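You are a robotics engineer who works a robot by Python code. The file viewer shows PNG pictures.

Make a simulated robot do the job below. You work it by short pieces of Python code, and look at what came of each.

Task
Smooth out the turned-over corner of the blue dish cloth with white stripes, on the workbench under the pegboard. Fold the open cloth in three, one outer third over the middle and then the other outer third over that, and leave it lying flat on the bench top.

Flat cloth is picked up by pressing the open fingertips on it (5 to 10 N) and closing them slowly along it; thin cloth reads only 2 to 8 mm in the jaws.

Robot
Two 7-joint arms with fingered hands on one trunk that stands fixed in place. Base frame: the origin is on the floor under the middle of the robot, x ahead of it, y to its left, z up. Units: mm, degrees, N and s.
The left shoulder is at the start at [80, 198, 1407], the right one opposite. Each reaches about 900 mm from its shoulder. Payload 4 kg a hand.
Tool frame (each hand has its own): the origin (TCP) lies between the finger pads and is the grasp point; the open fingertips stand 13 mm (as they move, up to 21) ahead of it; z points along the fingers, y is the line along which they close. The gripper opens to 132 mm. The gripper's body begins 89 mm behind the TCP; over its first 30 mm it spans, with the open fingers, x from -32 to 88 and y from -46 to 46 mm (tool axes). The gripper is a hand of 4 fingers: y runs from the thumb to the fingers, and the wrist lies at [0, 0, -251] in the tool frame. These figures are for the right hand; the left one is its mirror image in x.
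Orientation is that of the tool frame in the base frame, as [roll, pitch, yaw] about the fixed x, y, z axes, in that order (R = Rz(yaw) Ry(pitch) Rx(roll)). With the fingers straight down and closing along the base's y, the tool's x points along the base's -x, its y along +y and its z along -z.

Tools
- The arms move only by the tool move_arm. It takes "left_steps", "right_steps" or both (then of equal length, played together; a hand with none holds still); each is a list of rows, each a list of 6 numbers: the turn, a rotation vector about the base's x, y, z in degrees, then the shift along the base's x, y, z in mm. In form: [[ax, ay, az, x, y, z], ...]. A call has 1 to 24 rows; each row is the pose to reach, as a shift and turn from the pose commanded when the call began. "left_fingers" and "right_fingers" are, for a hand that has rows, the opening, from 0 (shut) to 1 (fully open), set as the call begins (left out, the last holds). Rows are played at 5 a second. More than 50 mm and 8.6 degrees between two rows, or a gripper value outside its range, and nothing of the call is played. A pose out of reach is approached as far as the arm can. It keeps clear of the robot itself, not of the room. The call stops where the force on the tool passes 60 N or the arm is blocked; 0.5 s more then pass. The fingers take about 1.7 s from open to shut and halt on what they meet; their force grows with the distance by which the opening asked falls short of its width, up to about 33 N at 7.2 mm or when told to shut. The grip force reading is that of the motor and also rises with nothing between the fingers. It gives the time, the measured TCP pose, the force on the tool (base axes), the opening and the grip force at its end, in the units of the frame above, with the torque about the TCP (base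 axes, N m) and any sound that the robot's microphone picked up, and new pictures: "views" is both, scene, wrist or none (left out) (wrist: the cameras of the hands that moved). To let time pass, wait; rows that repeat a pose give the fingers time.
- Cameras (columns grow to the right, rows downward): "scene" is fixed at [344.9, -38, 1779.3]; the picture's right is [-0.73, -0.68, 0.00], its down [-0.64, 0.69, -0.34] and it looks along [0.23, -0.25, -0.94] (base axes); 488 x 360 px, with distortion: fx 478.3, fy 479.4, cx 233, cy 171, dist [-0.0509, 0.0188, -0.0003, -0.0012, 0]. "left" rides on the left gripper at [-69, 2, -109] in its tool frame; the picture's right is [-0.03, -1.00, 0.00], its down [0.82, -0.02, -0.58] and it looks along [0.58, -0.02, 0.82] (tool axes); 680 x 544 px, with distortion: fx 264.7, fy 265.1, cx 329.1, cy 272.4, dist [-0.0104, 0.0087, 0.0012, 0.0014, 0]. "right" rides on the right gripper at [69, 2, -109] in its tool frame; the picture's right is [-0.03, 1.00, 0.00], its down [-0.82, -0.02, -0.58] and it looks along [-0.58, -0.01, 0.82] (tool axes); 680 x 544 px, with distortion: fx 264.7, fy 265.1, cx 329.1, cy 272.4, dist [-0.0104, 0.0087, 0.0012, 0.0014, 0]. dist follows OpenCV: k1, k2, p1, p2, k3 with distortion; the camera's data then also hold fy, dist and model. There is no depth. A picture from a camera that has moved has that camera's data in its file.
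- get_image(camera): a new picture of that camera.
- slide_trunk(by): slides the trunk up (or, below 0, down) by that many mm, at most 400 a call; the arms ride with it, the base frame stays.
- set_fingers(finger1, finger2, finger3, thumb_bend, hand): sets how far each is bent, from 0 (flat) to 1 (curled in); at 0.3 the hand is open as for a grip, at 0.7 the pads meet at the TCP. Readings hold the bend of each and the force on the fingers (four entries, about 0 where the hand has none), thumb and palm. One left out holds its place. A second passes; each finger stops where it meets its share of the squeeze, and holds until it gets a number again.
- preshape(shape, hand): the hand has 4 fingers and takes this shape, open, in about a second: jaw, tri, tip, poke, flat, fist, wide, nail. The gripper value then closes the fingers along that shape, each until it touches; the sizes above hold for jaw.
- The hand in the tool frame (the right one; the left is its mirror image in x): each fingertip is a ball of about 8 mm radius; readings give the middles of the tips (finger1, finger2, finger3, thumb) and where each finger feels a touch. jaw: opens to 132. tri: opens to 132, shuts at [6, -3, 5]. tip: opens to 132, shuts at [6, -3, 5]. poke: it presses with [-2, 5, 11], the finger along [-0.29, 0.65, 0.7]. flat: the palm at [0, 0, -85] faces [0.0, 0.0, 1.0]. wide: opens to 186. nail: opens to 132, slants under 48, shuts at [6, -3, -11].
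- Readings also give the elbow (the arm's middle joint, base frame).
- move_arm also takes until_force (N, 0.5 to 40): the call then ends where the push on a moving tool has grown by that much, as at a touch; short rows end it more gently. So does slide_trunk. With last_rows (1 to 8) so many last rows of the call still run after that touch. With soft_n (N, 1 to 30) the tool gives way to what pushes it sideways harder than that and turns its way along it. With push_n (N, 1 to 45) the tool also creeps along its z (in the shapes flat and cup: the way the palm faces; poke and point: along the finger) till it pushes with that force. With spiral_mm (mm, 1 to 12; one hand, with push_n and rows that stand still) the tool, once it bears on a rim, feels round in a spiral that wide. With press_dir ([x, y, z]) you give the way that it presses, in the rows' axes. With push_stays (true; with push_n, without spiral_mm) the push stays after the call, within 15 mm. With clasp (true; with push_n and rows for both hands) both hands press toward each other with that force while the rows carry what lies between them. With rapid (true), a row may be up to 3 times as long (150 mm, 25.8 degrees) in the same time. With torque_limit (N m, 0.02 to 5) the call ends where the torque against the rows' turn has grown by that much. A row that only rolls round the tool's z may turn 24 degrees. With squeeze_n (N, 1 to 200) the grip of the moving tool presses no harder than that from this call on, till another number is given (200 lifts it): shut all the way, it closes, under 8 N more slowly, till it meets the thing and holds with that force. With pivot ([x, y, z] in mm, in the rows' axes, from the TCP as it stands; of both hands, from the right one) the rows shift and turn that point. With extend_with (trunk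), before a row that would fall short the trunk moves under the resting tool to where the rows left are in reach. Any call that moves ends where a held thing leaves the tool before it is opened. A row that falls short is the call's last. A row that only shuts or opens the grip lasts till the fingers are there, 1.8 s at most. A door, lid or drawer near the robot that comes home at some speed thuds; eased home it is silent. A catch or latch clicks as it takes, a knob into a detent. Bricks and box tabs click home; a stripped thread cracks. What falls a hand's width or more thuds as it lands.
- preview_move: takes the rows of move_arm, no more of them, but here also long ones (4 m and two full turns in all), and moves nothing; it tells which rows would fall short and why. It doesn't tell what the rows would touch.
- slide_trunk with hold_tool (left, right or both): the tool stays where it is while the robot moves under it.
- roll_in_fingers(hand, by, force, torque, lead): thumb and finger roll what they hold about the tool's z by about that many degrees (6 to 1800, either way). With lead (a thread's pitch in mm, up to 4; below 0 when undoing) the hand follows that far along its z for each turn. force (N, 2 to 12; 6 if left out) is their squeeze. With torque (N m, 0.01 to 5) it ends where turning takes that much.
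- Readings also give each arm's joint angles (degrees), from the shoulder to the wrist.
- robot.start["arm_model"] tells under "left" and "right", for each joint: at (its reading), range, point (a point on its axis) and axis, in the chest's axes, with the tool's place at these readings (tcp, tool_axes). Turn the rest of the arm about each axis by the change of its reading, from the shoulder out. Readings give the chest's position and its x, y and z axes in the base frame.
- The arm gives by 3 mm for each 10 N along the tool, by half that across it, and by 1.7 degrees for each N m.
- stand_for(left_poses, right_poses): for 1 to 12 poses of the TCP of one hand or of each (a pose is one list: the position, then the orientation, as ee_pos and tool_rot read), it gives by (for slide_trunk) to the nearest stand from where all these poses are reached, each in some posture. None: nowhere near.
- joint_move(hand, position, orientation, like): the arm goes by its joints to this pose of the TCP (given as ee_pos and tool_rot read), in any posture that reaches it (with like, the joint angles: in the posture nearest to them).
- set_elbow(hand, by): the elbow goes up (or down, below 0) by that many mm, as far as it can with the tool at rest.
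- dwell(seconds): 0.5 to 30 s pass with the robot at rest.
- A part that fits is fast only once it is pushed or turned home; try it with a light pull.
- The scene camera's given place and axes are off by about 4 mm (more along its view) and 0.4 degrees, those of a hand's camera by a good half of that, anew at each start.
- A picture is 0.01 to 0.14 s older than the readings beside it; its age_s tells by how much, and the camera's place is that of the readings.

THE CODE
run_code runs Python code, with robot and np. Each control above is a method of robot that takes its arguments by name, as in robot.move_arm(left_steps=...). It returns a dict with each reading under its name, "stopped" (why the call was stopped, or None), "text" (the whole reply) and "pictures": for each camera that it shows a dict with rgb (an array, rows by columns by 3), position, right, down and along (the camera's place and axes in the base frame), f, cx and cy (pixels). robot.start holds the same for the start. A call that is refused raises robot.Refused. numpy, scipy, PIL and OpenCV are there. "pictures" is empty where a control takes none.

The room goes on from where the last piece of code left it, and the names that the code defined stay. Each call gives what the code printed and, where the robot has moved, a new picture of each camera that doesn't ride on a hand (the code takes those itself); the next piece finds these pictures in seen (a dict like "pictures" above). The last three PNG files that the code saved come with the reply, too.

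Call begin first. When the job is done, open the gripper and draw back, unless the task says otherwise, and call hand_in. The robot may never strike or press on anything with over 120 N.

Request:
begin()

```text
The code runs in /workdir/runs/start0.
t: 0.0
left_ee_pos: [634.7, -9.2, 1127.5]
left_tool_rot: [179.9, -0.2, -180.0]
left_ft_force: [-0.3, -0.1, 0.5]
left_moment: [-0.04, 0.01, 0.0]
left_gripper_width: 131.8
left_gripper_force: 0.0
left_shape: jaw
left_bend: [0.3, 0.3, 0.3, 0.3]
left_finger forces: [0.1, 0.1, 0.0, 0.0, 0.0, 0.1]
left_fingertips: [[-17.8, 73.8, 4.4], [18.0, 73.8, 5.0], [17.6, -73.3, 5.3], [-17.4, -74.9, 4.3]]
left_joint angles: [-20.4, 47.1, 31.3, 34.5, 119.4, 148.5, -130.2]
left_elbow: [357.1, 98.5, 1294.8]
right_ee_pos: [330.0, -415.6, 1046.6]
right_tool_rot: [179.9, -0.1, 179.9]
right_ft_force: [0.7, 0.4, -0.7]
right_moment: [-0.02, -0.01, 0.02]
right_gripper_width: 131.8
right_gripper_force: 0.0
right_shape: jaw
right_bend: [0.3, 0.3, 0.3, 0.3]
right_finger forces: [0.0, 0.0, 0.1, 0.0, 0.0, 0.1]
right_fingertips: [[18.1, 74.0, 5.4], [-18.0, 74.5, 5.5], [-17.6, -74.4, 4.6], [18.8, -73.8, 4.8]]
right_joint angles: [41.3, -39.4, 86.6, 70.4, 107.6, 162.0, -23.8]
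right_elbow: [109.8, -225.9, 1188.6]
trunk travel left (down, up): [-816.0, 24.0]
chest position: [3.1, -2.3, 1406.1]
chest axes: [[1.0, 0.0, -0.0024], [0.0, 1.0, 0.0011], [0.0024, -0.0011, 1.0]]
at 0 s; pictures: scene
```

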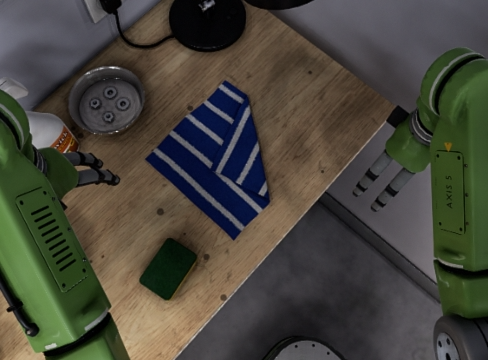

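```python
import cv2, numpy as np
from PIL import Image
print(robot.start.keys())
print({k:v for k,v in robot.start.items() if k not in('pictures','text')})
def save(p,name,scale=1,crop=None):
    im=p['rgb']
    if crop: im=im[crop[1]:crop[3],crop[0]:crop[2]]
    im=cv2.resize(im,None,fx=scale,fy=scale,interpolation=cv2.INTER_CUBIC)
    Image.fromarray(im).save(name)
P={}
for c in ['scene','left','right']:
    r=robot.get_image(camera=c)
    P[c]=r['pictures'][c]
    print({k:v for k,v in P[c].items() if k!='rgb'})
save(P['scene'],'scene.png',3)
save(P['left'],'left.png',1.5)
save(P['right'],'right.png',1.5)
```

```text
dict_keys(['stopped', 'text', 't', 'left_ee_pos', 'left_tool_rot', 'left_ft_force', 'left_moment', 'left_gripper_width', 'left_gripper_force', 'left_shape', 'left_bend', 'left_finger forces', 'left_fingertips', 'left_joint angles', 'left_elbow', 'right_ee_pos', 'right_tool_rot', 'right_ft_force', 'right_moment', 'right_gripper_width', 'right_gripper_force', 'right_shape', 'right_bend', 'right_finger forces', 'right_fingertips', 'right_joint angles', 'right_elbow', 'trunk travel left (down, up)', 'chest position', 'chest axes', 'pictures', 'arm_model'])
{'stopped': None, 't': 0.0, 'left_ee_pos': [634.7, -9.2, 1127.5], 'left_tool_rot': [179.9, -0.2, -180.0], 'left_ft_force': [-0.3, -0.1, 0.5], 'left_moment': [-0.04, 0.01, 0.0], 'left_gripper_width': 131.8, 'left_gripper_force': 0.0, 'left_shape': 'jaw', 'left_bend': [0.3, 0.3, 0.3, 0.3], 'left_finger forces': [0.1, 0.1, 0.0, 0.0, 0.0, 0.1], 'left_fingertips': [[-17.8, 73.8, 4.4], [18.0, 73.8, 5.0], [17.6, -73.3, 5.3], [-17.4, -74.9, 4.3]], 'left_joint angles': [-20.4, 47.1, 31.3, 34.5, 119.4, 148.5, -130.2], 'left_elbow': [357.1, 98.5, 1294.8], 'right_ee_pos': [330.0, -415.6, 1046.6], 'right_tool_rot': [179.9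, -0.1, 179.9], 'right_ft_force': [0.7, 0.4, -0.7], 'right_moment': [-0.02, -0.01, 0.02], 'right_gripper_width': 131.8, 'right_gripper_force': 0.0, 'right_shape': 'jaw', 'right_bend': [0.3, 0.3, 0.3, 0.3], 'right_finger forces': [0.0, 0.0, 0.1, 0.0, 0.0, 0.1], 'right_fingertips': [[18.1, 74.0, 5.4], [-18.0, 74.5, 5.5], [-17.6, -74.4, 4.6], [18.8, -73.8, 4.8]], 'right_joint angles': [41.3, -39.4, 86.6, 70.4, 107.6, 162.0, -23.8], 'right_elbow': [109.8, -225.9, 1188.6], 'trunk travel left (down, up)': [-816.0, 24.0], 'chest position': [3.1, -2.3, 1406.1], 'chest axes': [[1.0, 0.0, -0.0024], [0.0, 1.0, 0.0011], [0.0024, -0.0011, 1.0]], 'arm_model': {'left': {'at': [-20.39, 47.12, 31.32, 34.55, 119.38, 148.52, -130.22], 'range': [[-107.0, 107.0], [-66.0, 124.0], [-26.0, 95.0], [2.0, 147.0], [-164.0, 164.0], [-164.0, 164.0], [-172.0, 172.0]], 'point': [[76.5, 199.2, 100.2], [76.7, 199.1, 0.1], [192.3, 156.1, -113.9], [353.3, 96.2, -111.8], [450.7, 60.0, -106.6], [629.6, -6.5, -25.0], [629.8, -6.5, -95.0]], 'axis': [[-0.0024, 0.0011, 1.0], [-0.3484, -0.9373, 0.0002], [-0.3484, -0.9373, 0.0002], [-0.3484, -0.9373, 0.0002], [-0.862, 0.3203, -0.3929], [-0.5609, 0.6618, 0.4973], [-0.0036, 0.0012, 1.0]], 'slides': [False, False, False, False, False, False, False], 'tcp': [630.5, -6.8, -276.4], 'tool_axes': [[-1.0, 0.0, -0.0036], [0.0, 1.0, -0.0012], [0.0036, -0.0012, -1.0]]}, 'right': {'at': [41.34, -39.38, 86.62, 70.44, 107.6, 162.04, -23.77], 'range': [[-107.0, 107.0], [-66.0, 124.0], [-26.0, 95.0], [2.0, 147.0], [-164.0, 164.0], [-164.0, 164.0], [-172.0, 172.0]], 'point': [[76.5, -195.9, 100.6], [76.7, -196.0, 0.5], [-3.0, -125.8, -129.5], [108.1, -223.5, -216.7], [185.6, -291.6, -203.0], [323.3, -412.9, -106.2], [323.6, -413.0, -176.2]], 'axis': [[0.0024, -0.0011, -1.0], [-0.6605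, -0.7508, -0.0007], [-0.6605, -0.7508, -0.0007], [-0.6605, -0.7508, -0.0007], [0.6638, -0.5844, 0.4667], [0.7945, -0.3498, -0.4964], [0.0042, -0.0013, -1.0]], 'slides': [False, False, False, False, False, False, False], 'tcp': [324.4, -413.2, -357.6], 'tool_axes': [[-1.0, 0.0001, -0.0042], [0.0001, 1.0, -0.0013], [0.0042, -0.0013, -1.0]]}}}
{'position': array([ 344.9,  -38. , 1779.3]), 'right': array([-0.7305, -0.6829,  0.    ]), 'down': array([-0.6424,  0.6872, -0.3393]), 'along': array([ 0.2317, -0.2478, -0.9407]), 'f': 478.3, 'cx': 233.0, 'cy': 171.0, 'fy': 479.4, 'dist': array([-0.0509,  0.0188, -0.0003, -0.0012,  0.    ]), 'model': 'radial', 'age_s': 0.103}
{'position': array([ 704.4,   -7.3, 1235.6]), 'right': array([ 0.0254, -0.9997, -0.0017]), 'down': array([-0.8145, -0.0217,  0.5796]), 'along': array([-0.5795, -0.0133, -0.8149]), 'f': 264.7, 'cx': 329.1, 'cy': 272.4, 'fy': 265.1, 'dist': array([-0.0104,  0.0087,  0.0012,  0.0014,  0.    ]), 'model': 'radial', 'age_s': 0.108}
{'position': array([ 261.2, -414. , 1157. ]), 'right': array([ 2.540e-02,  9.997e-01, -1.000e-04]), 'down': array([ 0.8163, -0.0207,  0.5774]), 'along': array([ 0.5772, -0.0147, -0.8164]), 'f': 264.7, 'cx': 329.1, 'cy': 272.4, 'fy': 265.1, 'dist': array([-0.0104,  0.0087,  0.0012,  0.0014,  0.    ]), 'model': 'radial', 'age_s': 0.08}
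at 0 s; pictures: scene.png, left.png, right.png
```

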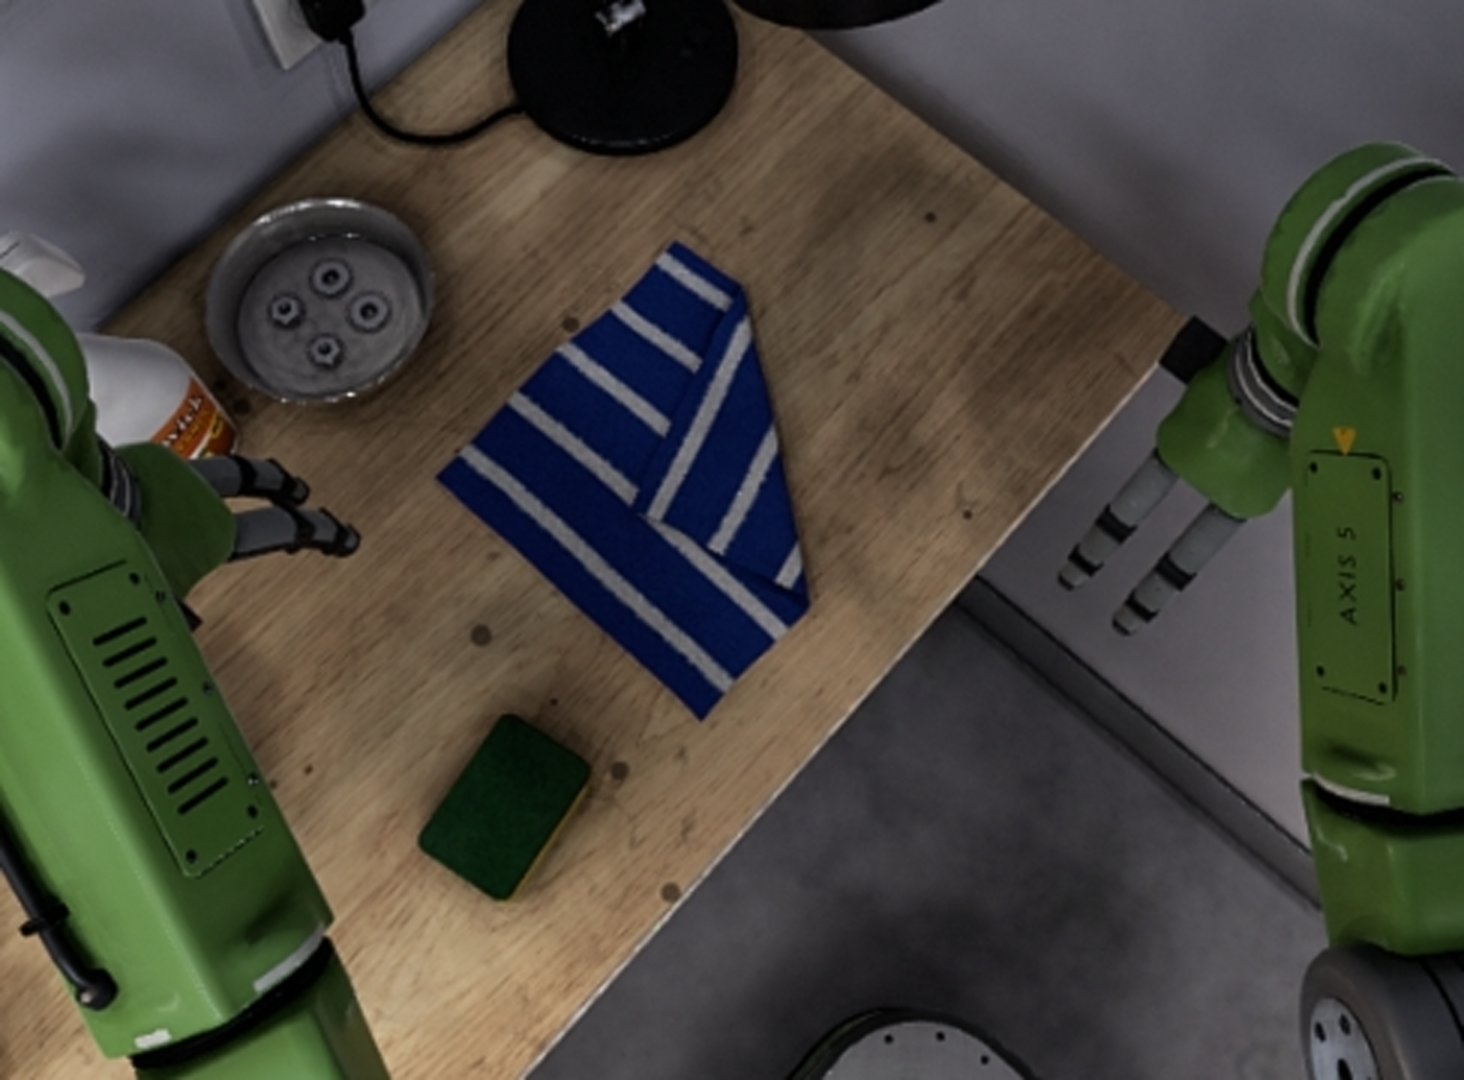

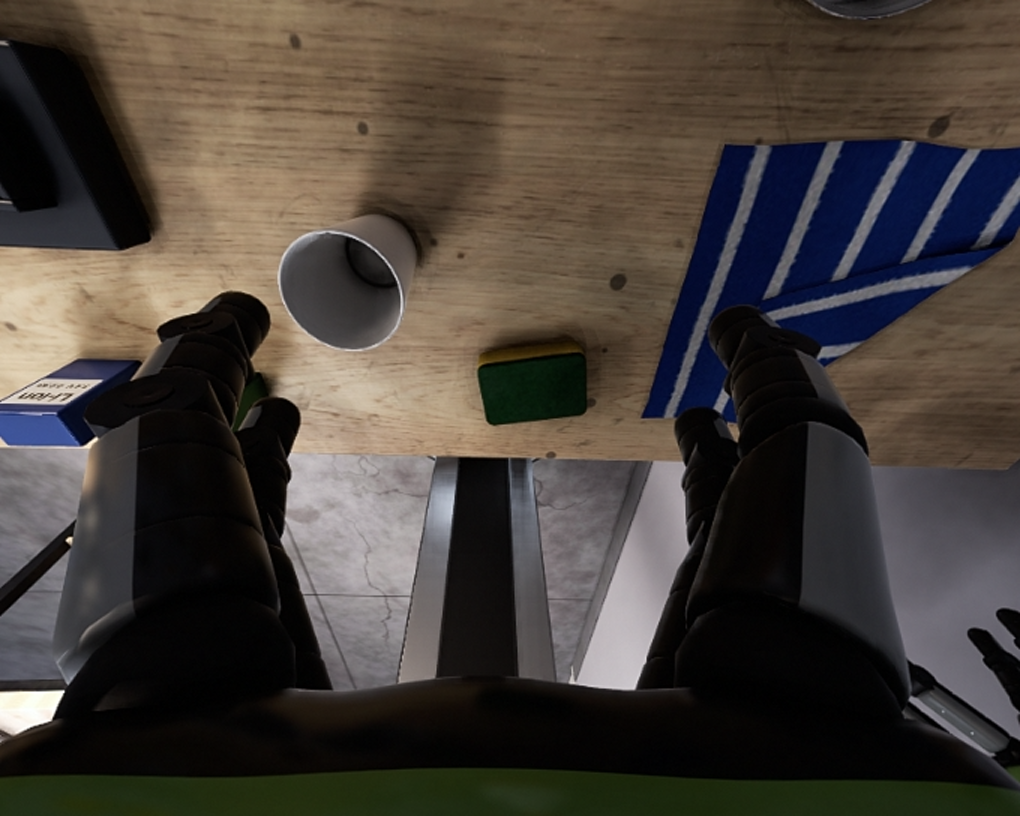

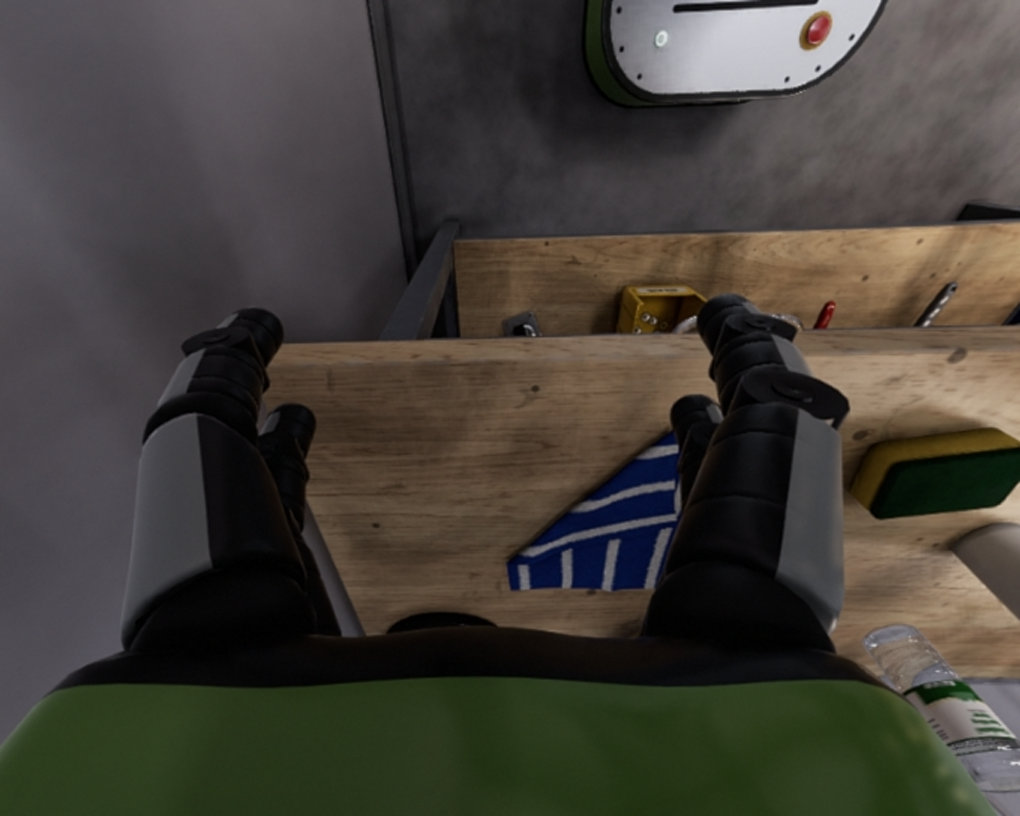

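```python
def Kof(p): return np.array([[p['f'],0,p['cx']],[0,p['fy'],p['cy']],[0,0,1.]])
def ray(p,u,v):
    n=cv2.undistortPoints(np.array([[[u,v]]],float),Kof(p),np.array(p['dist'],float))[0,0]
    d=n[0]*np.array(p['right'])+n[1]*np.array(p['down'])+np.array(p['along'])
    return np.array(p['position'],float),d/np.linalg.norm(d)
def onz(p,u,v,z):
    o,d=ray(p,u,v); return o+d*(z-o[2])/d[2]
def proj(p,X):
    X=np.atleast_2d(np.array(X,float))-np.array(p['position'])
    C=np.stack([X@np.array(p['right']),X@np.array(p['down']),X@np.array(p['along'])],1)
    x=C[:,0]/C[:,2]; y=C[:,1]/C[:,2]
    k1,k2,p1,p2,k3=p['dist']; r2=x*x+y*y
    f=1+k1*r2+k2*r2*r2+k3*r2**3
    xd=x*f+2*p1*x*y+p2*(r2+2*x*x); yd=y*f+p1*(r2+2*y*y)+2*p2*x*y
    out=np.stack([p['f']*xd+p['cx'],p['fy']*yd+p['cy']],1)
    out[C[:,2]<=1]=-1e4
    return out
def tri(obs):
    A=np.zeros((3,3));b=np.zeros(3);rs=[]
    for p,u,v in obs:
        o,d=ray(p,u,v);M=np.eye(3)-np.outer(d,d);A+=M;b+=M@o;rs.append((o,d))
    X=np.linalg.solve(A,b)
    return X,[float(np.linalg.norm(np.cross(X-o,d))) for o,d in rs]
def S(u,v,s): return ((u+.5)/s-.5,(v+.5)/s-.5)
print(tri([(P['scene'],*S(437,477,3)),(P['left'],*S(724,144,1.5))]))
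print(tri([(P['scene'],*S(703,720,3)),(P['left'],*S(641,417,1.5))]))
print(tri([(P['scene'],*S(675,241,3)),(P['right'],*S(511,590,1.5))]))
print(tri([(P['scene'],*S(481,635,3)),(P['left'],*S(618,282,1.5))]))
print(tri([(P['scene'],*S(571,324,3)),(P['left'],*S(939,126,1.5))]))
print(tri([(P['scene'],*S(670,891,3)),(P['left'],*S(550,455,1.5)),(P['right'],*S(957,355,1.5))]))
print(tri([(P['scene'],*S(967,514,3)),(P['right'],*S(535,388,1.5))]))
print(tri([(P['scene'],*S(930,217,3)),(P['right'],*S(376,525,1.5))]))
```

```text
(array([ 700.40253848, -167.03081846,  908.17014298]), [2.5374394300183067, 2.537439430018223])
(array([ 465.33244781, -167.64802827,  907.1083807 ]), [3.3792200404732258, 3.3792200404733506])
(array([ 714.35622334, -406.53904478,  894.18335405]), [1.7119202942319767, 1.7119202942322076])
(array([ 603.6085549 , -113.03986234,  909.64140574]), [1.862792641788201, 1.8627926417881262])
(array([ 713.38014834, -305.26434824,  908.61034435]), [3.395115673060092, 3.3951156730600083])
(array([406.92715215, -80.64792482, 899.33424347]), [5.148054983139936, 4.295773898061542, 2.985038853089292])
(array([ 432.21309451, -388.45348817,  892.63236373]), [3.8731720617419927, 3.8731720617419687])
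(array([ 597.57588125, -547.900607  ,  888.50219392]), [1.718790789816817, 1.7187907898168762])
at 0 s; pictures: none, as the robot has not moved
```

```python
ZT=900.
def ortho(p,name=None,z=None,xr=(340,860),yr=(-640,20),s=2.0,grid=50,pts=None):
    z=ZT if z is None else z
    H=int((xr[1]-xr[0])*s);W=int((yr[1]-yr[0])*s)
    xs=xr[1]-np.arange(H)/s; ys=yr[1]-np.arange(W)/s
    X,Y=np.meshgrid(xs,ys,indexing='ij')
    uv=proj(p,np.stack([X.ravel(),Y.ravel(),np.full(X.size,z)],1)).reshape(H,W,2).astype(np.float32)
    im=cv2.remap(p['rgb'],uv[...,0],uv[...,1],cv2.INTER_CUBIC)
    raw=im.copy()
    im=(255*(im/255.)**0.75).astype(np.uint8)
    if grid:
        ov=im.copy()
        for x in range(int(np.ceil(xr[0]/grid))*grid,xr[1]+1,grid):
            r=int((xr[1]-x)*s);cv2.line(ov,(0,r),(W,r),(255,255,0),1);cv2.putText(im,str(x),(2,r-2),0,0.45,(255,255,0),1);cv2.putText(ov,str(x),(2,r-2),0,0.45,(255,255,0),1)
        for y in range(int(np.ceil(yr[0]/grid))*grid,yr[1]+1,grid):
            c=int((yr[1]-y)*s);cv2.line(ov,(c,0),(c,H),(255,255,0),1);cv2.putText(im,str(y),(c+2,12),0,0.45,(255,255,0),1);cv2.putText(ov,str(y),(c+2,12),0,0.45,(255,255,0),1)
        im=cv2.addWeighted(im,0.7,ov,0.3,0)
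    if pts is not None:
        for q in pts: cv2.circle(im,(int((yr[1]-q[1])*s),int((xr[1]-q[0])*s)),4,(255,0,0),1)
    if name: Image.fromarray(im).save(name)
    return raw
ortho(P['scene'],'o_scene.png',xr=(340,940),yr=(-660,60),s=1.8)
ortho(P['left'],'o_left.png',xr=(340,940),yr=(-660,260),s=1.4)
ortho(P['right'],'o_right.png',xr=(340,940),yr=(-660,60),s=1.8)
for n,(u,v) in dict(FL=(437,477),NL=(703,720),FR=(675,241),F1=(742,287),F2=(810,605),tip=(637,513)).items():
    print(n,onz(P['scene'],*S(u,v,3),ZT).round(1))
```

```text
FL [ 705.6 -170.3  900. ]
NL [ 467.6 -171.9  900. ]
FR [ 712.8 -405.9  900. ]
F1 [ 654.  -411.1  900. ]
F2 [ 468.2 -272.6  900. ]
tip [ 591.9 -242.1  900. ]
at 0 s; pictures: o_scene.png, o_left.png, o_right.png
```

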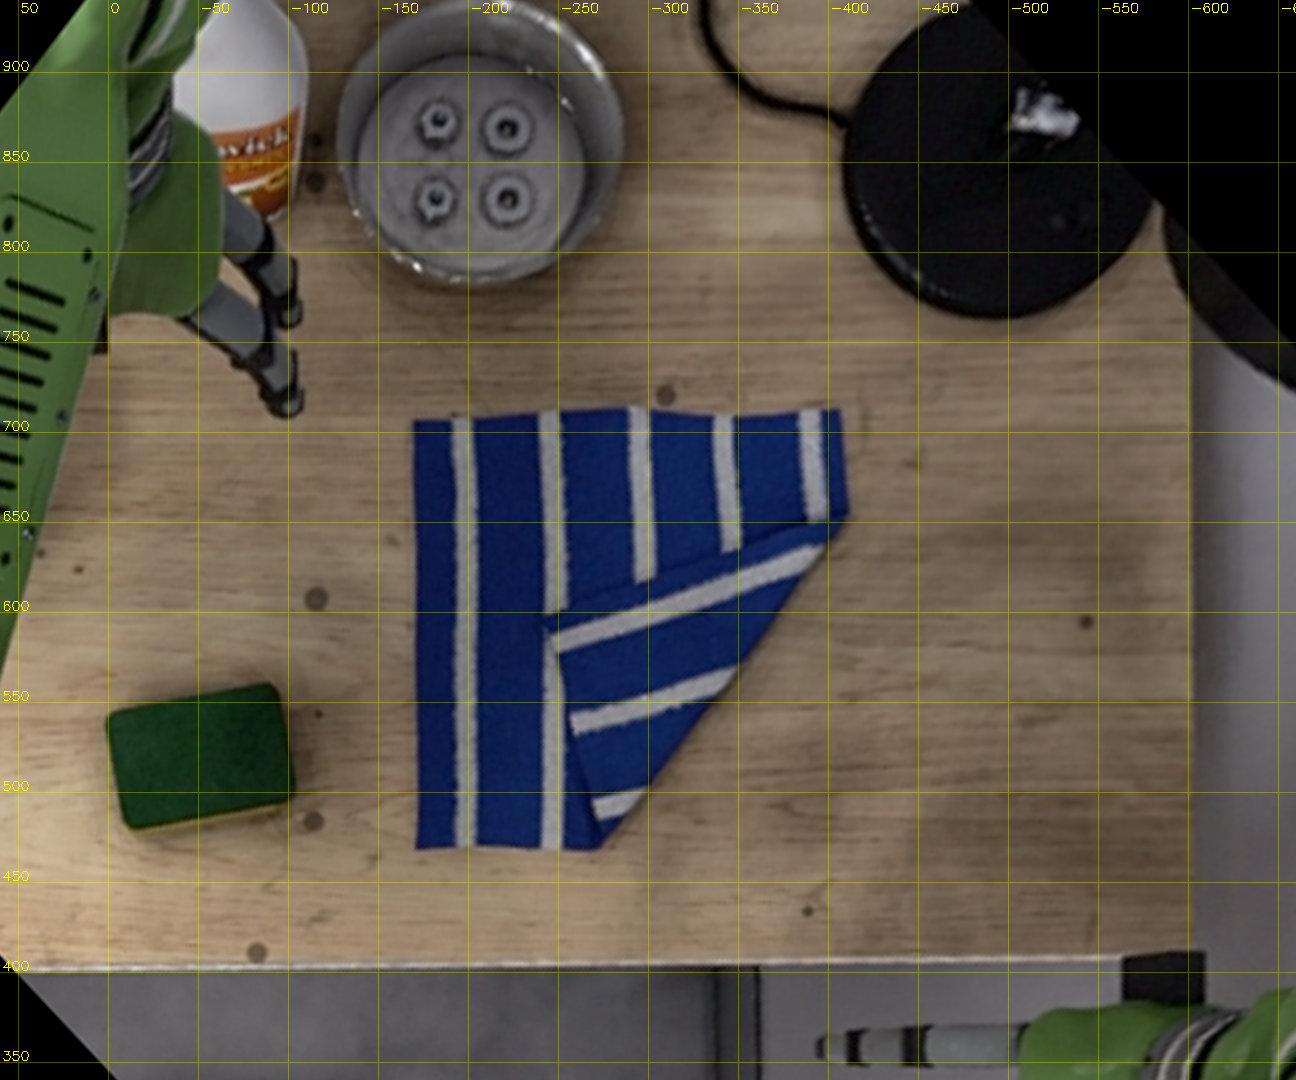

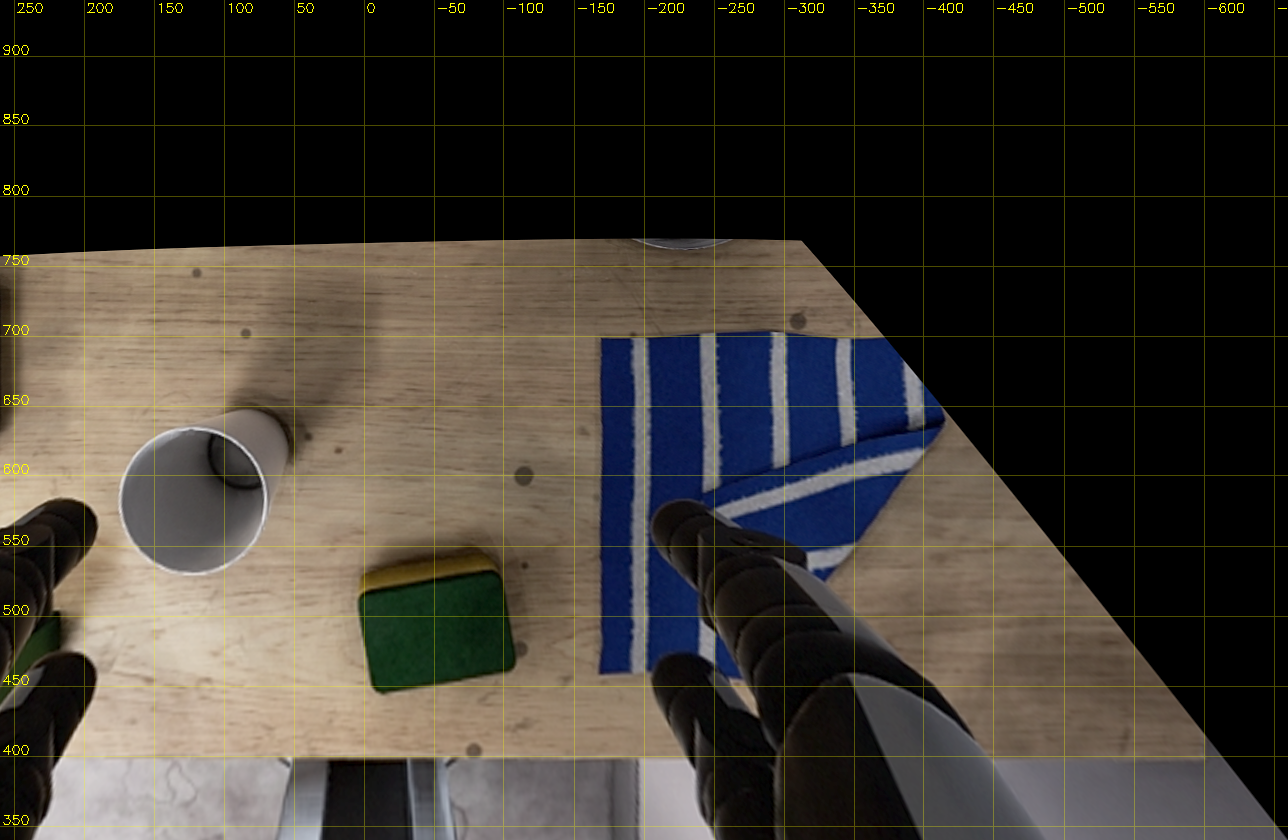

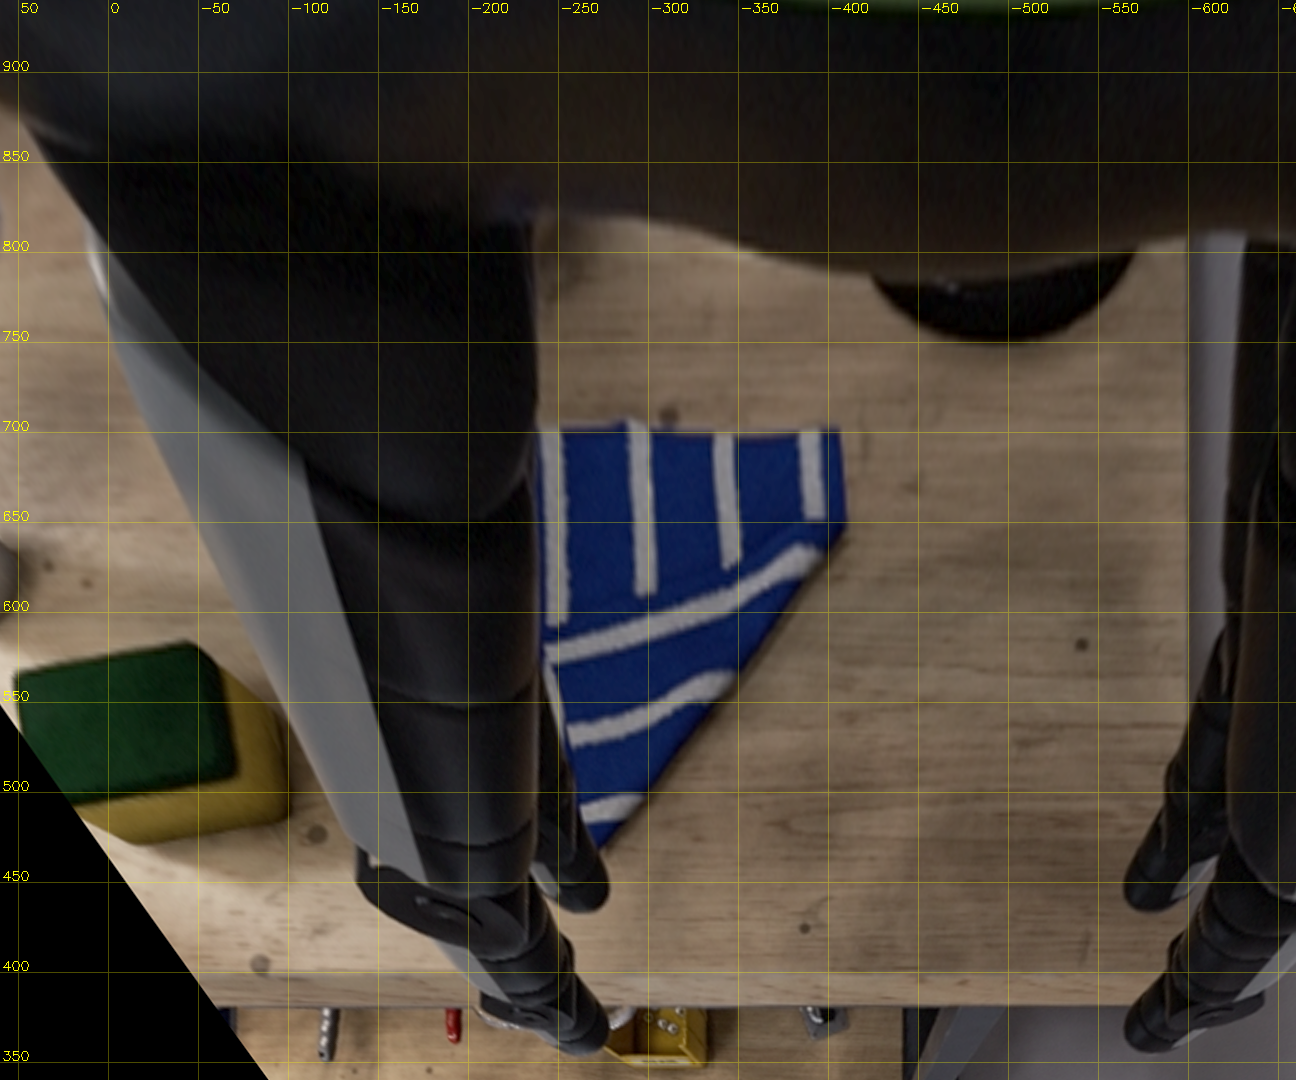

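```python
from scipy.spatial.transform import Rotation as Ro
ST=dict(robot.start)
def upd(r):
    ST.update({k:v for k,v in r.items() if k!='pictures'}); return r
def pos(h): return np.array(ST[h+'_ee_pos'],float)
def rot(h): return Ro.from_euler('xyz',ST[h+'_tool_rot'],degrees=True)
def Rd(yaw=0,pitch=0,roll=0):
    # fingers down, yaw about z from the start orientation; then lean about base y (pitch) and base x (roll)
    return Ro.from_euler('x',roll,degrees=True)*Ro.from_euler('y',pitch,degrees=True)*Ro.from_euler('z',yaw,degrees=True)*Ro.from_euler('xyz',[180,0,180],degrees=True)
def rows_to(h,p=None,R=None,step=30,astep=6,n=None):
    p0=pos(h);R0=rot(h)
    dp=np.zeros(3) if p is None else np.array(p,float)-p0
    rv=np.zeros(3) if R is None else (R*R0.inv()).as_rotvec(degrees=True)
    if n is None: n=int(max(1,np.ceil(np.linalg.norm(dp)/step),np.ceil(np.linalg.norm(rv)/astep)))
    return [list(np.r_[rv,dp]*(i+1)/n) for i in range(n)]
def show(r,hs=('left','right')):
    print('t',r.get('t'),'stopped',r.get('stopped'))
    for h in hs:
        print(' ',h,r.get(h+'_ee_pos'),r.get(h+'_tool_rot'),'F',r.get(h+'_ft_force'),'w',r.get(h+'_gripper_width'),'gf',r.get(h+'_gripper_force'),'ff',r.get(h+'_finger forces'),'elbow',r.get(h+'_elbow'),'q',r.get(h+'_joint angles'))
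def go(h,p=None,R=None,step=30,astep=6,fingers=None,quiet=False,**kw):
    rows=rows_to(h,p,R,step,astep)
    if len(rows)>24: rows=rows_to(h,p,R,n=24)
    a={h+'_steps':rows}
    if fingers is not None: a[h+'_fingers']=fingers
    r=upd(robot.move_arm(**a,**kw))
    if not quiet: show(r,(h,))
    return r
def pv(h,p=None,R=None):
    r=robot.preview_move(**{h+'_steps':rows_to(h,p,R,50,8)}); print(r['text']); return r
def img(c): return robot.get_image(camera=c)['pictures'][c]
pv('right',[400,-380,1130],Rd(0,-45))
```

```text
every row is in reach
right fingertips at the last pose, as now bent (base frame): [[389.0, -305.0, 1114.0], [414.0, -305.0, 1140.0], [414.0, -453.0, 1140.0], [389.0, -453.0, 1115.0]]
at 0 s; pictures: scene
```

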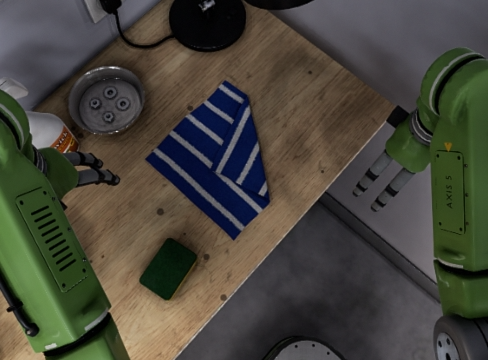

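```python
r=go('right',[420,-380,1110],Rd(0,-45),views='wrist')
A1=r['pictures']['right'];save(A1,'a.png',1.5)
```

```text
t 2.8 stopped None
  right [417.2, -379.6, 1108.6] [-179.8, 43.8, 180.0] F [0.2, -0.1, 0.8] w 131.8 gf 0.0 ff [0.0, 0.0, 0.0, 0.0, 0.0, 0.0] elbow [87.5, -212.2, 1083.3] q [48.5, -23.7, 40.4, 123.1, 163.9, 131.9, 11.6]
at 3 s; pictures: scene, a.png
```

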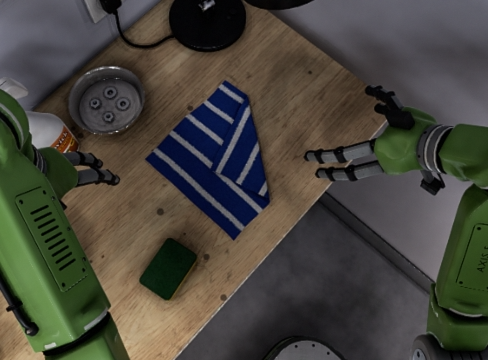

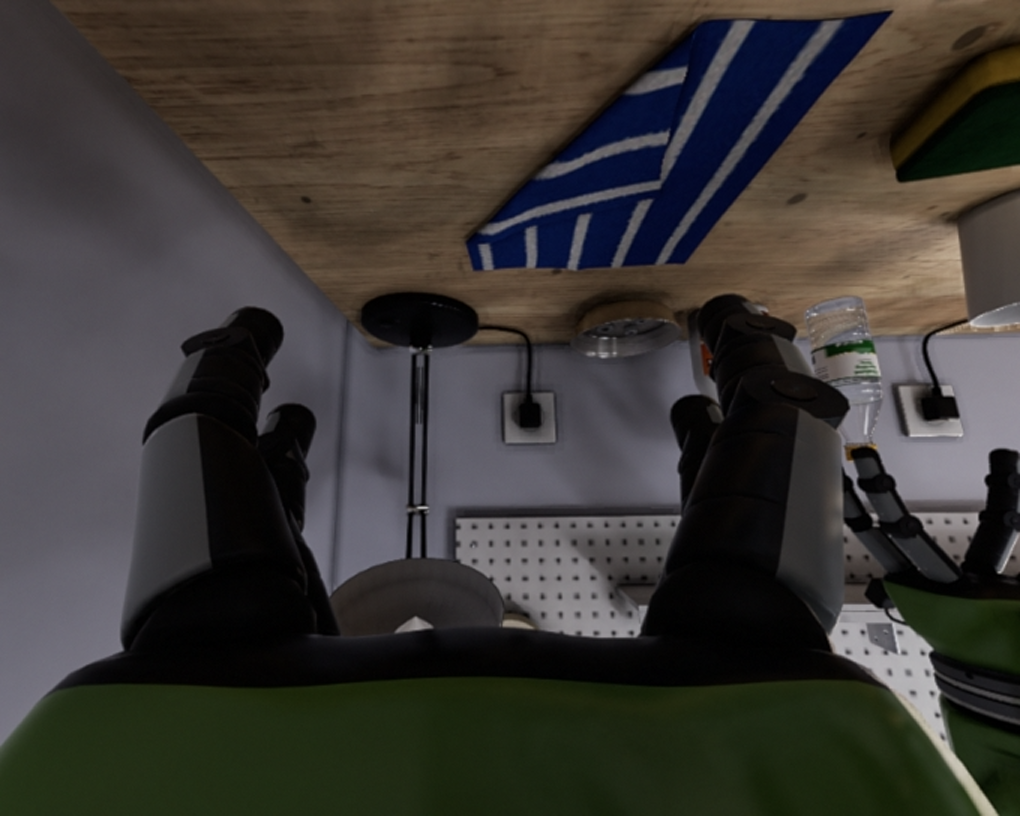

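```python
pv('right',[420,-380,1170],Rd(0,-70))
r=go('right',[420,-380,1170],Rd(0,-70),views='wrist')
A2=r['pictures']['right'];save(A2,'a.png',1.5)
print({k:v for k,v in A2.items() if k!='rgb'})
```

```text
right hand would fall short: row 1, 2, 3, 4 (row 1: joint 4, 5 at its end (1 is at the shoulder); short by 7.0 mm and 3.0 degrees; another posture of the arm reaches the last pose; with extend_with the robot looks for a place from which the rows are in reach)
right fingertips at the last pose, as now bent (base frame): [[417.0, -306.0, 1152.0], [429.0, -306.0, 1186.0], [430.0, -454.0, 1186.0], [418.0, -454.0, 1152.0]]
t 3.6 stopped None
  right [416.8, -379.5, 1117.4] [-179.8, 47.6, -179.9] F [-0.3, 0.6, 0.2] w 131.8 gf 0.1 ff [0.0, 0.0, 0.1, 0.0, 0.1, 0.1] elbow [100.2, -220.9, 1057.9] q [50.5, -7.4, 13.0, 140.2, 165.3, 136.1, 11.6]
{'position': array([ 288.9, -377.4, 1141.9]), 'right': array([0.0177, 0.9997, 0.0155]), 'down': array([ 0.1236, -0.0175,  0.9922]), 'along': array([ 0.9922, -0.0157, -0.1239]), 'f': 264.7, 'cx': 329.1, 'cy': 272.4, 'fy': 265.1, 'dist': array([-0.0104,  0.0087,  0.0012,  0.0014,  0.    ]), 'model': 'radial', 'age_s': 0.099}
at 4 s; pictures: scene, a.png
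```

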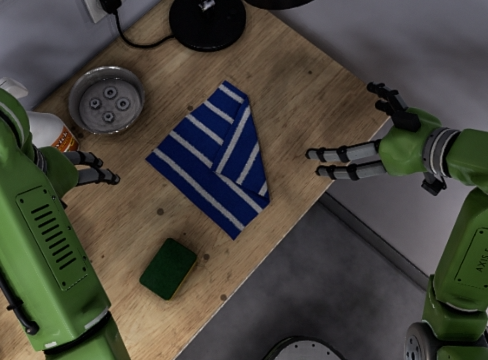

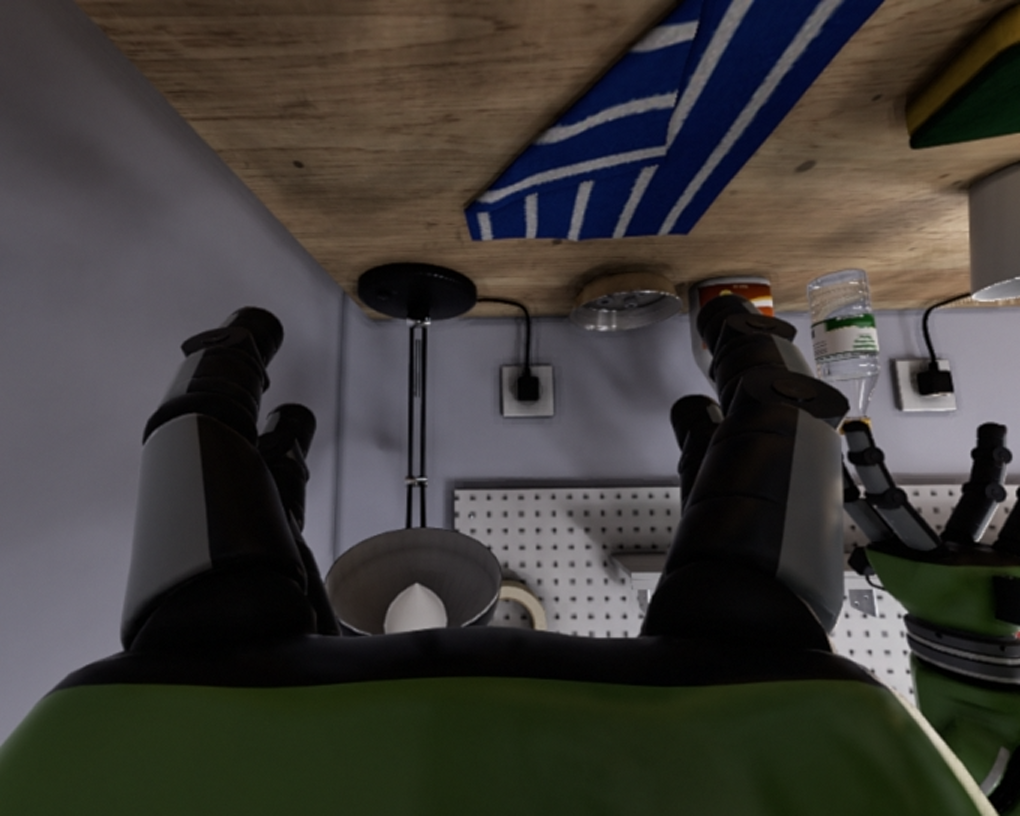

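```python
from scipy.optimize import least_squares
obs=[(A2,S(u,v,1.5)) for u,v in [(325,585),(340,555),(375,535),(420,527),(465,535),(492,553),(502,582),(490,613),(338,622)]]
obs+=[(A1,S(u,v,1.5)) for u,v in [(332,600),(350,577),(385,563),(425,558),(470,567),(497,588),(504,610)]]
obs+=[(P['scene'],S(u,v,3)) for u,v in [(738,5),(780,24),(830,29),(890,20),(940,2)]]
def res(x):
    c=x[:3];r=x[3];n=Ro.from_rotvec([x[4],x[5],0]).apply([0,0,1]);out=[]
    for p,(u,v) in obs:
        o,d=ray(p,u,v);t=(c-o)@n/(d@n);out.append(np.linalg.norm(o+t*d-c)-r)
    return out
for ini in ([660,-450,1250,80,0,0.2],[700,-450,1200,80,0,0.4]):
    s=least_squares(res,ini);print(s.x.round(2),np.round(s.fun,1))
```

```text
[ 6.2039e+02 -4.4593e+02  1.2326e+03  6.9020e+01  9.0000e-02  3.8000e-01] [ 0.3  2.1  0.7 -0.3 -0.8 -0.6 -1.1  0.4  0.3 -3.   1.3 -0.9 -0.8  0.9
  1.1 -0.3  0.4  0.5  0.6 -0.3 -0.5]
[ 6.33680e+02 -4.55840e+02  1.17062e+03  7.71300e+01  4.40000e-01
  6.40000e-01] [ 26.4   4.5 -24.  -42.3 -18.4   7.8  27.5  39.   41.9  12.4  -7.4 -31.5
 -41.3 -14.8  11.7  25.2  -1.8 -20.9   8.2   8.3 -10.5]
at 4 s; pictures: none, as the robot has not moved
```

```python
def safe_go(h,p=None,R=None,**kw):
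    t=robot.preview_move(**{h+'_steps':rows_to(h,p,R,50,8)})['text']
    if 'every row is in reach' not in t: print('NOT MOVED:',t); return None
    return go(h,p,R,**kw)
r=safe_go('right',[430,-340,1060],Rd(0,-15))
r=upd(robot.preshape(shape='tip',hand='right'));print(r['text'])
```

```text
t 5.3 stopped None
  right [428.5, -338.1, 1059.3] [179.9, 15.0, -180.0] F [1.1, -0.2, 0.0] w 131.8 gf 0.0 ff [0.0, 0.0, 0.0, 0.0, 0.1, 0.0] elbow [135.3, -226.3, 1123.1] q [26.4, -18.0, 47.8, 102.3, 112.1, 165.2, -7.4]
t: 6.2
left_ee_pos: [634.8, -9.1, 1127.6]
left_tool_rot: [179.9, -0.2, -180.0]
left_ft_force: [-0.7, -0.5, 0.4]
left_moment: [-0.01, -0.02, 0.0]
left_gripper_width: 131.8
left_gripper_force: 0.1
left_shape: jaw
left_bend: [0.3, 0.3, 0.3, 0.3]
left_finger forces: [0.0, 0.1, 0.0, 0.1, 0.0, 0.0]
left_fingertips: [[-17.8, 73.8, 4.4], [18.0, 73.8, 5.0], [17.6, -73.3, 5.3], [-17.4, -74.9, 4.3]]
left_joint angles: [-20.4, 47.3, 29.1, 36.6, 119.2, 148.7, -130.3]
left_elbow: [358.1, 95.1, 1295.4]
right_ee_pos: [428.5, -337.9, 1059.8]
right_tool_rot: [179.9, 15.1, -180.0]
right_ft_force: [-0.8, 0.4, 0.2]
right_moment: [0.0, 0.02, -0.01]
right_gripper_width: 131.8
right_gripper_force: 0.0
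right_shape: tip
right_bend: [0.3, 0.3, 0.3, 0.3]
right_finger forces: [0.0, 0.0, 0.1, 0.0, 0.0, 0.1]
right_fingertips: [[18.1, 74.0, 5.4], [-18.0, 74.5, 5.5], [-17.6, -74.4, 4.6], [18.8, -73.8, 4.8]]
right_joint angles: [26.4, -18.0, 47.8, 102.5, 112.2, 165.1, -7.3]
right_elbow: [136.4, -224.1, 1124.6]
trunk travel left (down, up): [-822.0, 18.0]
chest position: [2.7, -1.9, 1412.5]
chest axes: [[1.0, 0.0, -0.0025], [0.0, 1.0, 0.001], [0.0025, -0.001, 1.0]]
at 6 s; pictures: scene
```

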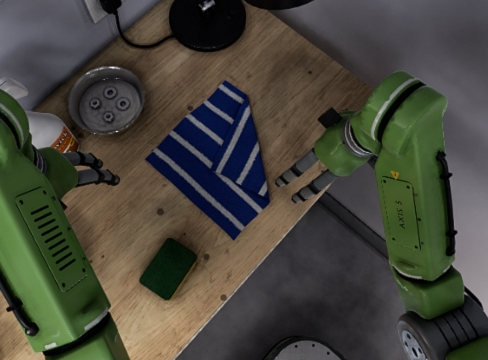

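```python
def fing(h,v,n=1,**kw):
    return upd(robot.move_arm(**{h+'_steps':[[0]*6]*n,h+'_fingers':v},**kw))
for v in [0.6,0.4,0.3,0.2,0.1,0.0]:
    r=fing('right',v,views='wrist')
    print(v,r['right_gripper_width'],r['right_bend'],r['right_fingertips'],r['right_gripper_force'])
    if v==0.3: save(r['pictures']['right'],'a.png',1.5)
save(r['pictures']['right'],'b.png',1.5)
```

```text
0.6 80.6 [0.46, 0.46, 0.46, 0.46] [[18.2, 47.7, 5.7], [-17.6, 46.9, 5.9], [-17.8, -46.9, 5.3], [18.8, -49.6, 5.9]] 0.1
0.4 52.7 [0.54, 0.54, 0.54, 0.54] [[17.4, 34.8, 4.9], [-18.1, 34.0, 5.6], [-18.2, -34.6, 5.1], [18.8, -33.9, 5.2]] 0.0
0.3 39.2 [0.59, 0.59, 0.59, 0.58] [[18.8, 25.7, 5.1], [-17.7, 26.7, 5.1], [-17.5, -26.4, 5.1], [18.0, -27.2, 4.9]] 0.1
0.2 26.1 [0.63, 0.63, 0.63, 0.61] [[18.0, 19.6, 4.5], [-17.7, 20.8, 5.3], [-18.8, -19.9, 4.8], [18.1, -21.7, 4.6]] 0.0
0.1 11.2 [0.72, 0.71, 0.72, 0.67] [[18.1, 4.7, 1.4], [-18.4, 5.5, 1.2], [-17.3, -6.1, 2.0], [18.2, -9.5, 3.5]] 0.0
0.0 0.0 [0.71, 0.71, 0.71, 0.71] [[18.2, 5.2, 5.4], [-17.9, 4.9, 5.0], [-18.4, -5.3, 5.8], [18.0, -4.9, 4.0]] 33.3
at 14 s; pictures: scene, a.png, b.png
```

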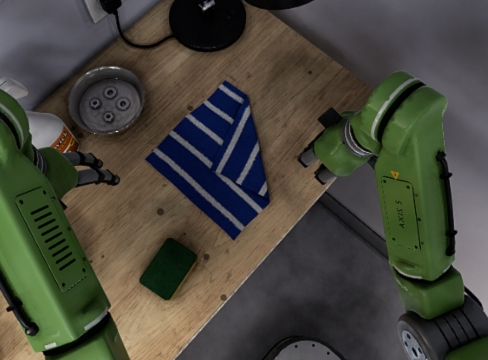

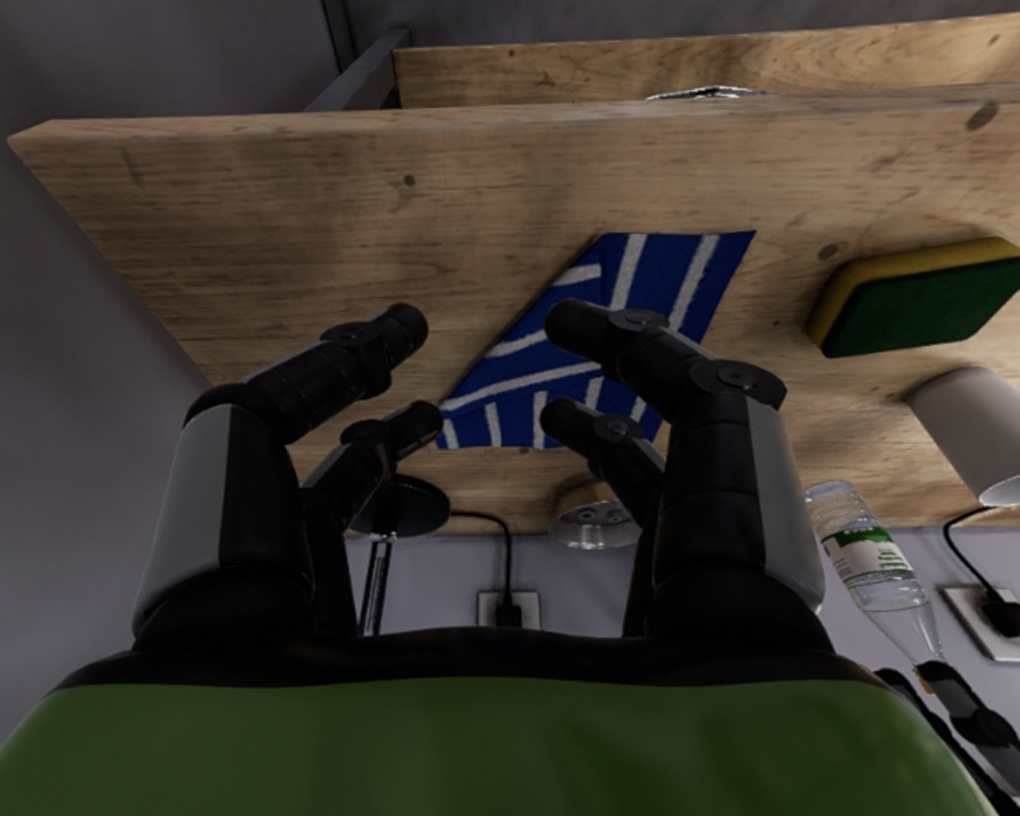

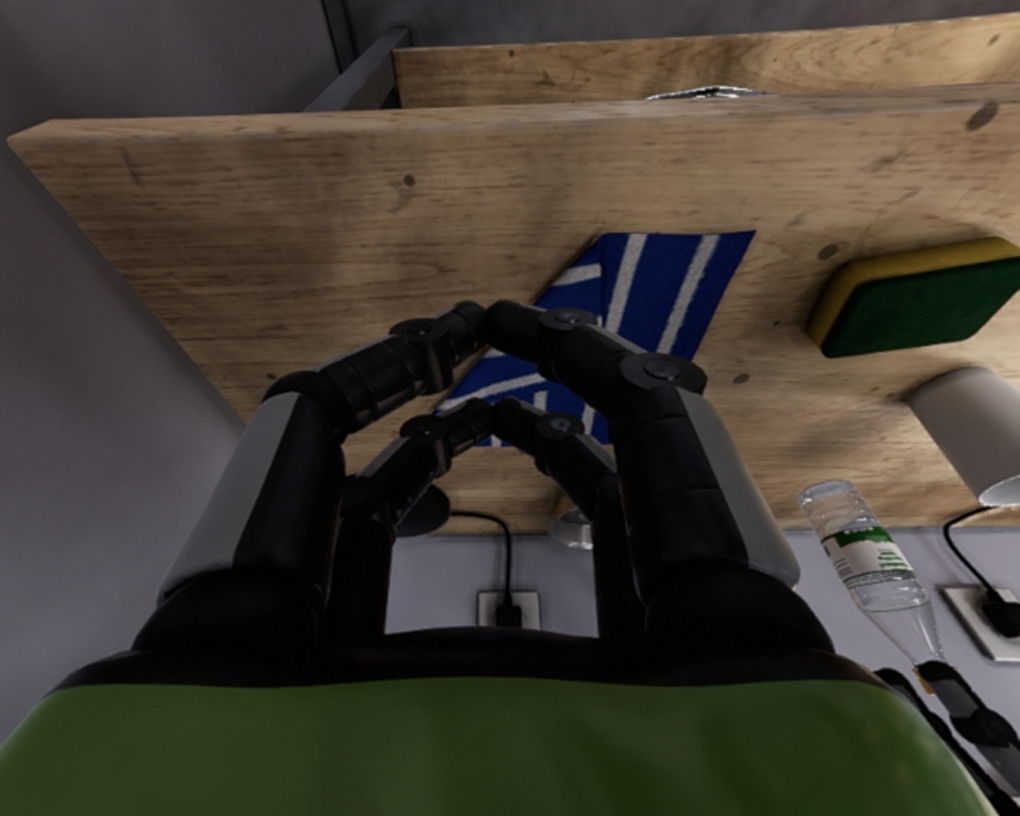

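```python
r=upd(robot.preshape(shape='jaw',hand='right'))
for v in [0.6,0.4,0.3,0.2,0.1,0.0]:
    r=fing('right',v,n=3,views='wrist')
    print(v,r['right_gripper_width'],r['right_bend'],r['right_fingertips'],r['right_gripper_force'])
    if v==0.3: save(r['pictures']['right'],'a.png',1.5)
save(r['pictures']['right'],'b.png',1.5)
r=fing('right',1.0,views='wrist')
B0=r['pictures']['right'];save(B0,'c.png',4,crop=(250,120,560,330))
```

```text
0.6 80.3 [0.46, 0.46, 0.46, 0.46] [[18.4, 47.3, 6.6], [-18.0, 47.4, 4.9], [-18.3, -46.7, 5.2], [17.9, -47.6, 6.7]] 0.1
0.4 51.4 [0.54, 0.54, 0.54, 0.54] [[18.0, 34.5, 5.5], [-17.5, 34.3, 4.4], [-17.7, -34.8, 5.1], [18.0, -34.8, 6.6]] 0.1
0.3 38.2 [0.58, 0.58, 0.59, 0.59] [[18.4, 27.5, 6.0], [-18.3, 27.1, 4.7], [-18.1, -27.1, 5.2], [17.8, -27.5, 5.5]] 0.1
0.2 26.1 [0.62, 0.62, 0.62, 0.62] [[17.4, 21.0, 4.0], [-17.5, 21.0, 5.2], [-18.0, -21.0, 4.2], [18.0, -21.0, 4.7]] 0.2
0.1 13.0 [0.66, 0.66, 0.66, 0.66] [[18.5, 14.9, 4.7], [-18.6, 14.8, 5.2], [-18.2, -13.9, 5.2], [17.9, -14.5, 4.2]] 0.1
0.0 0.1 [0.71, 0.72, 0.71, 0.7] [[18.5, 5.9, 4.7], [-18.1, 3.7, 5.1], [-18.0, -5.3, 4.1], [17.7, -3.8, 4.6]] 32.1
at 24 s; pictures: scene, a.png, b.png, c.png
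```

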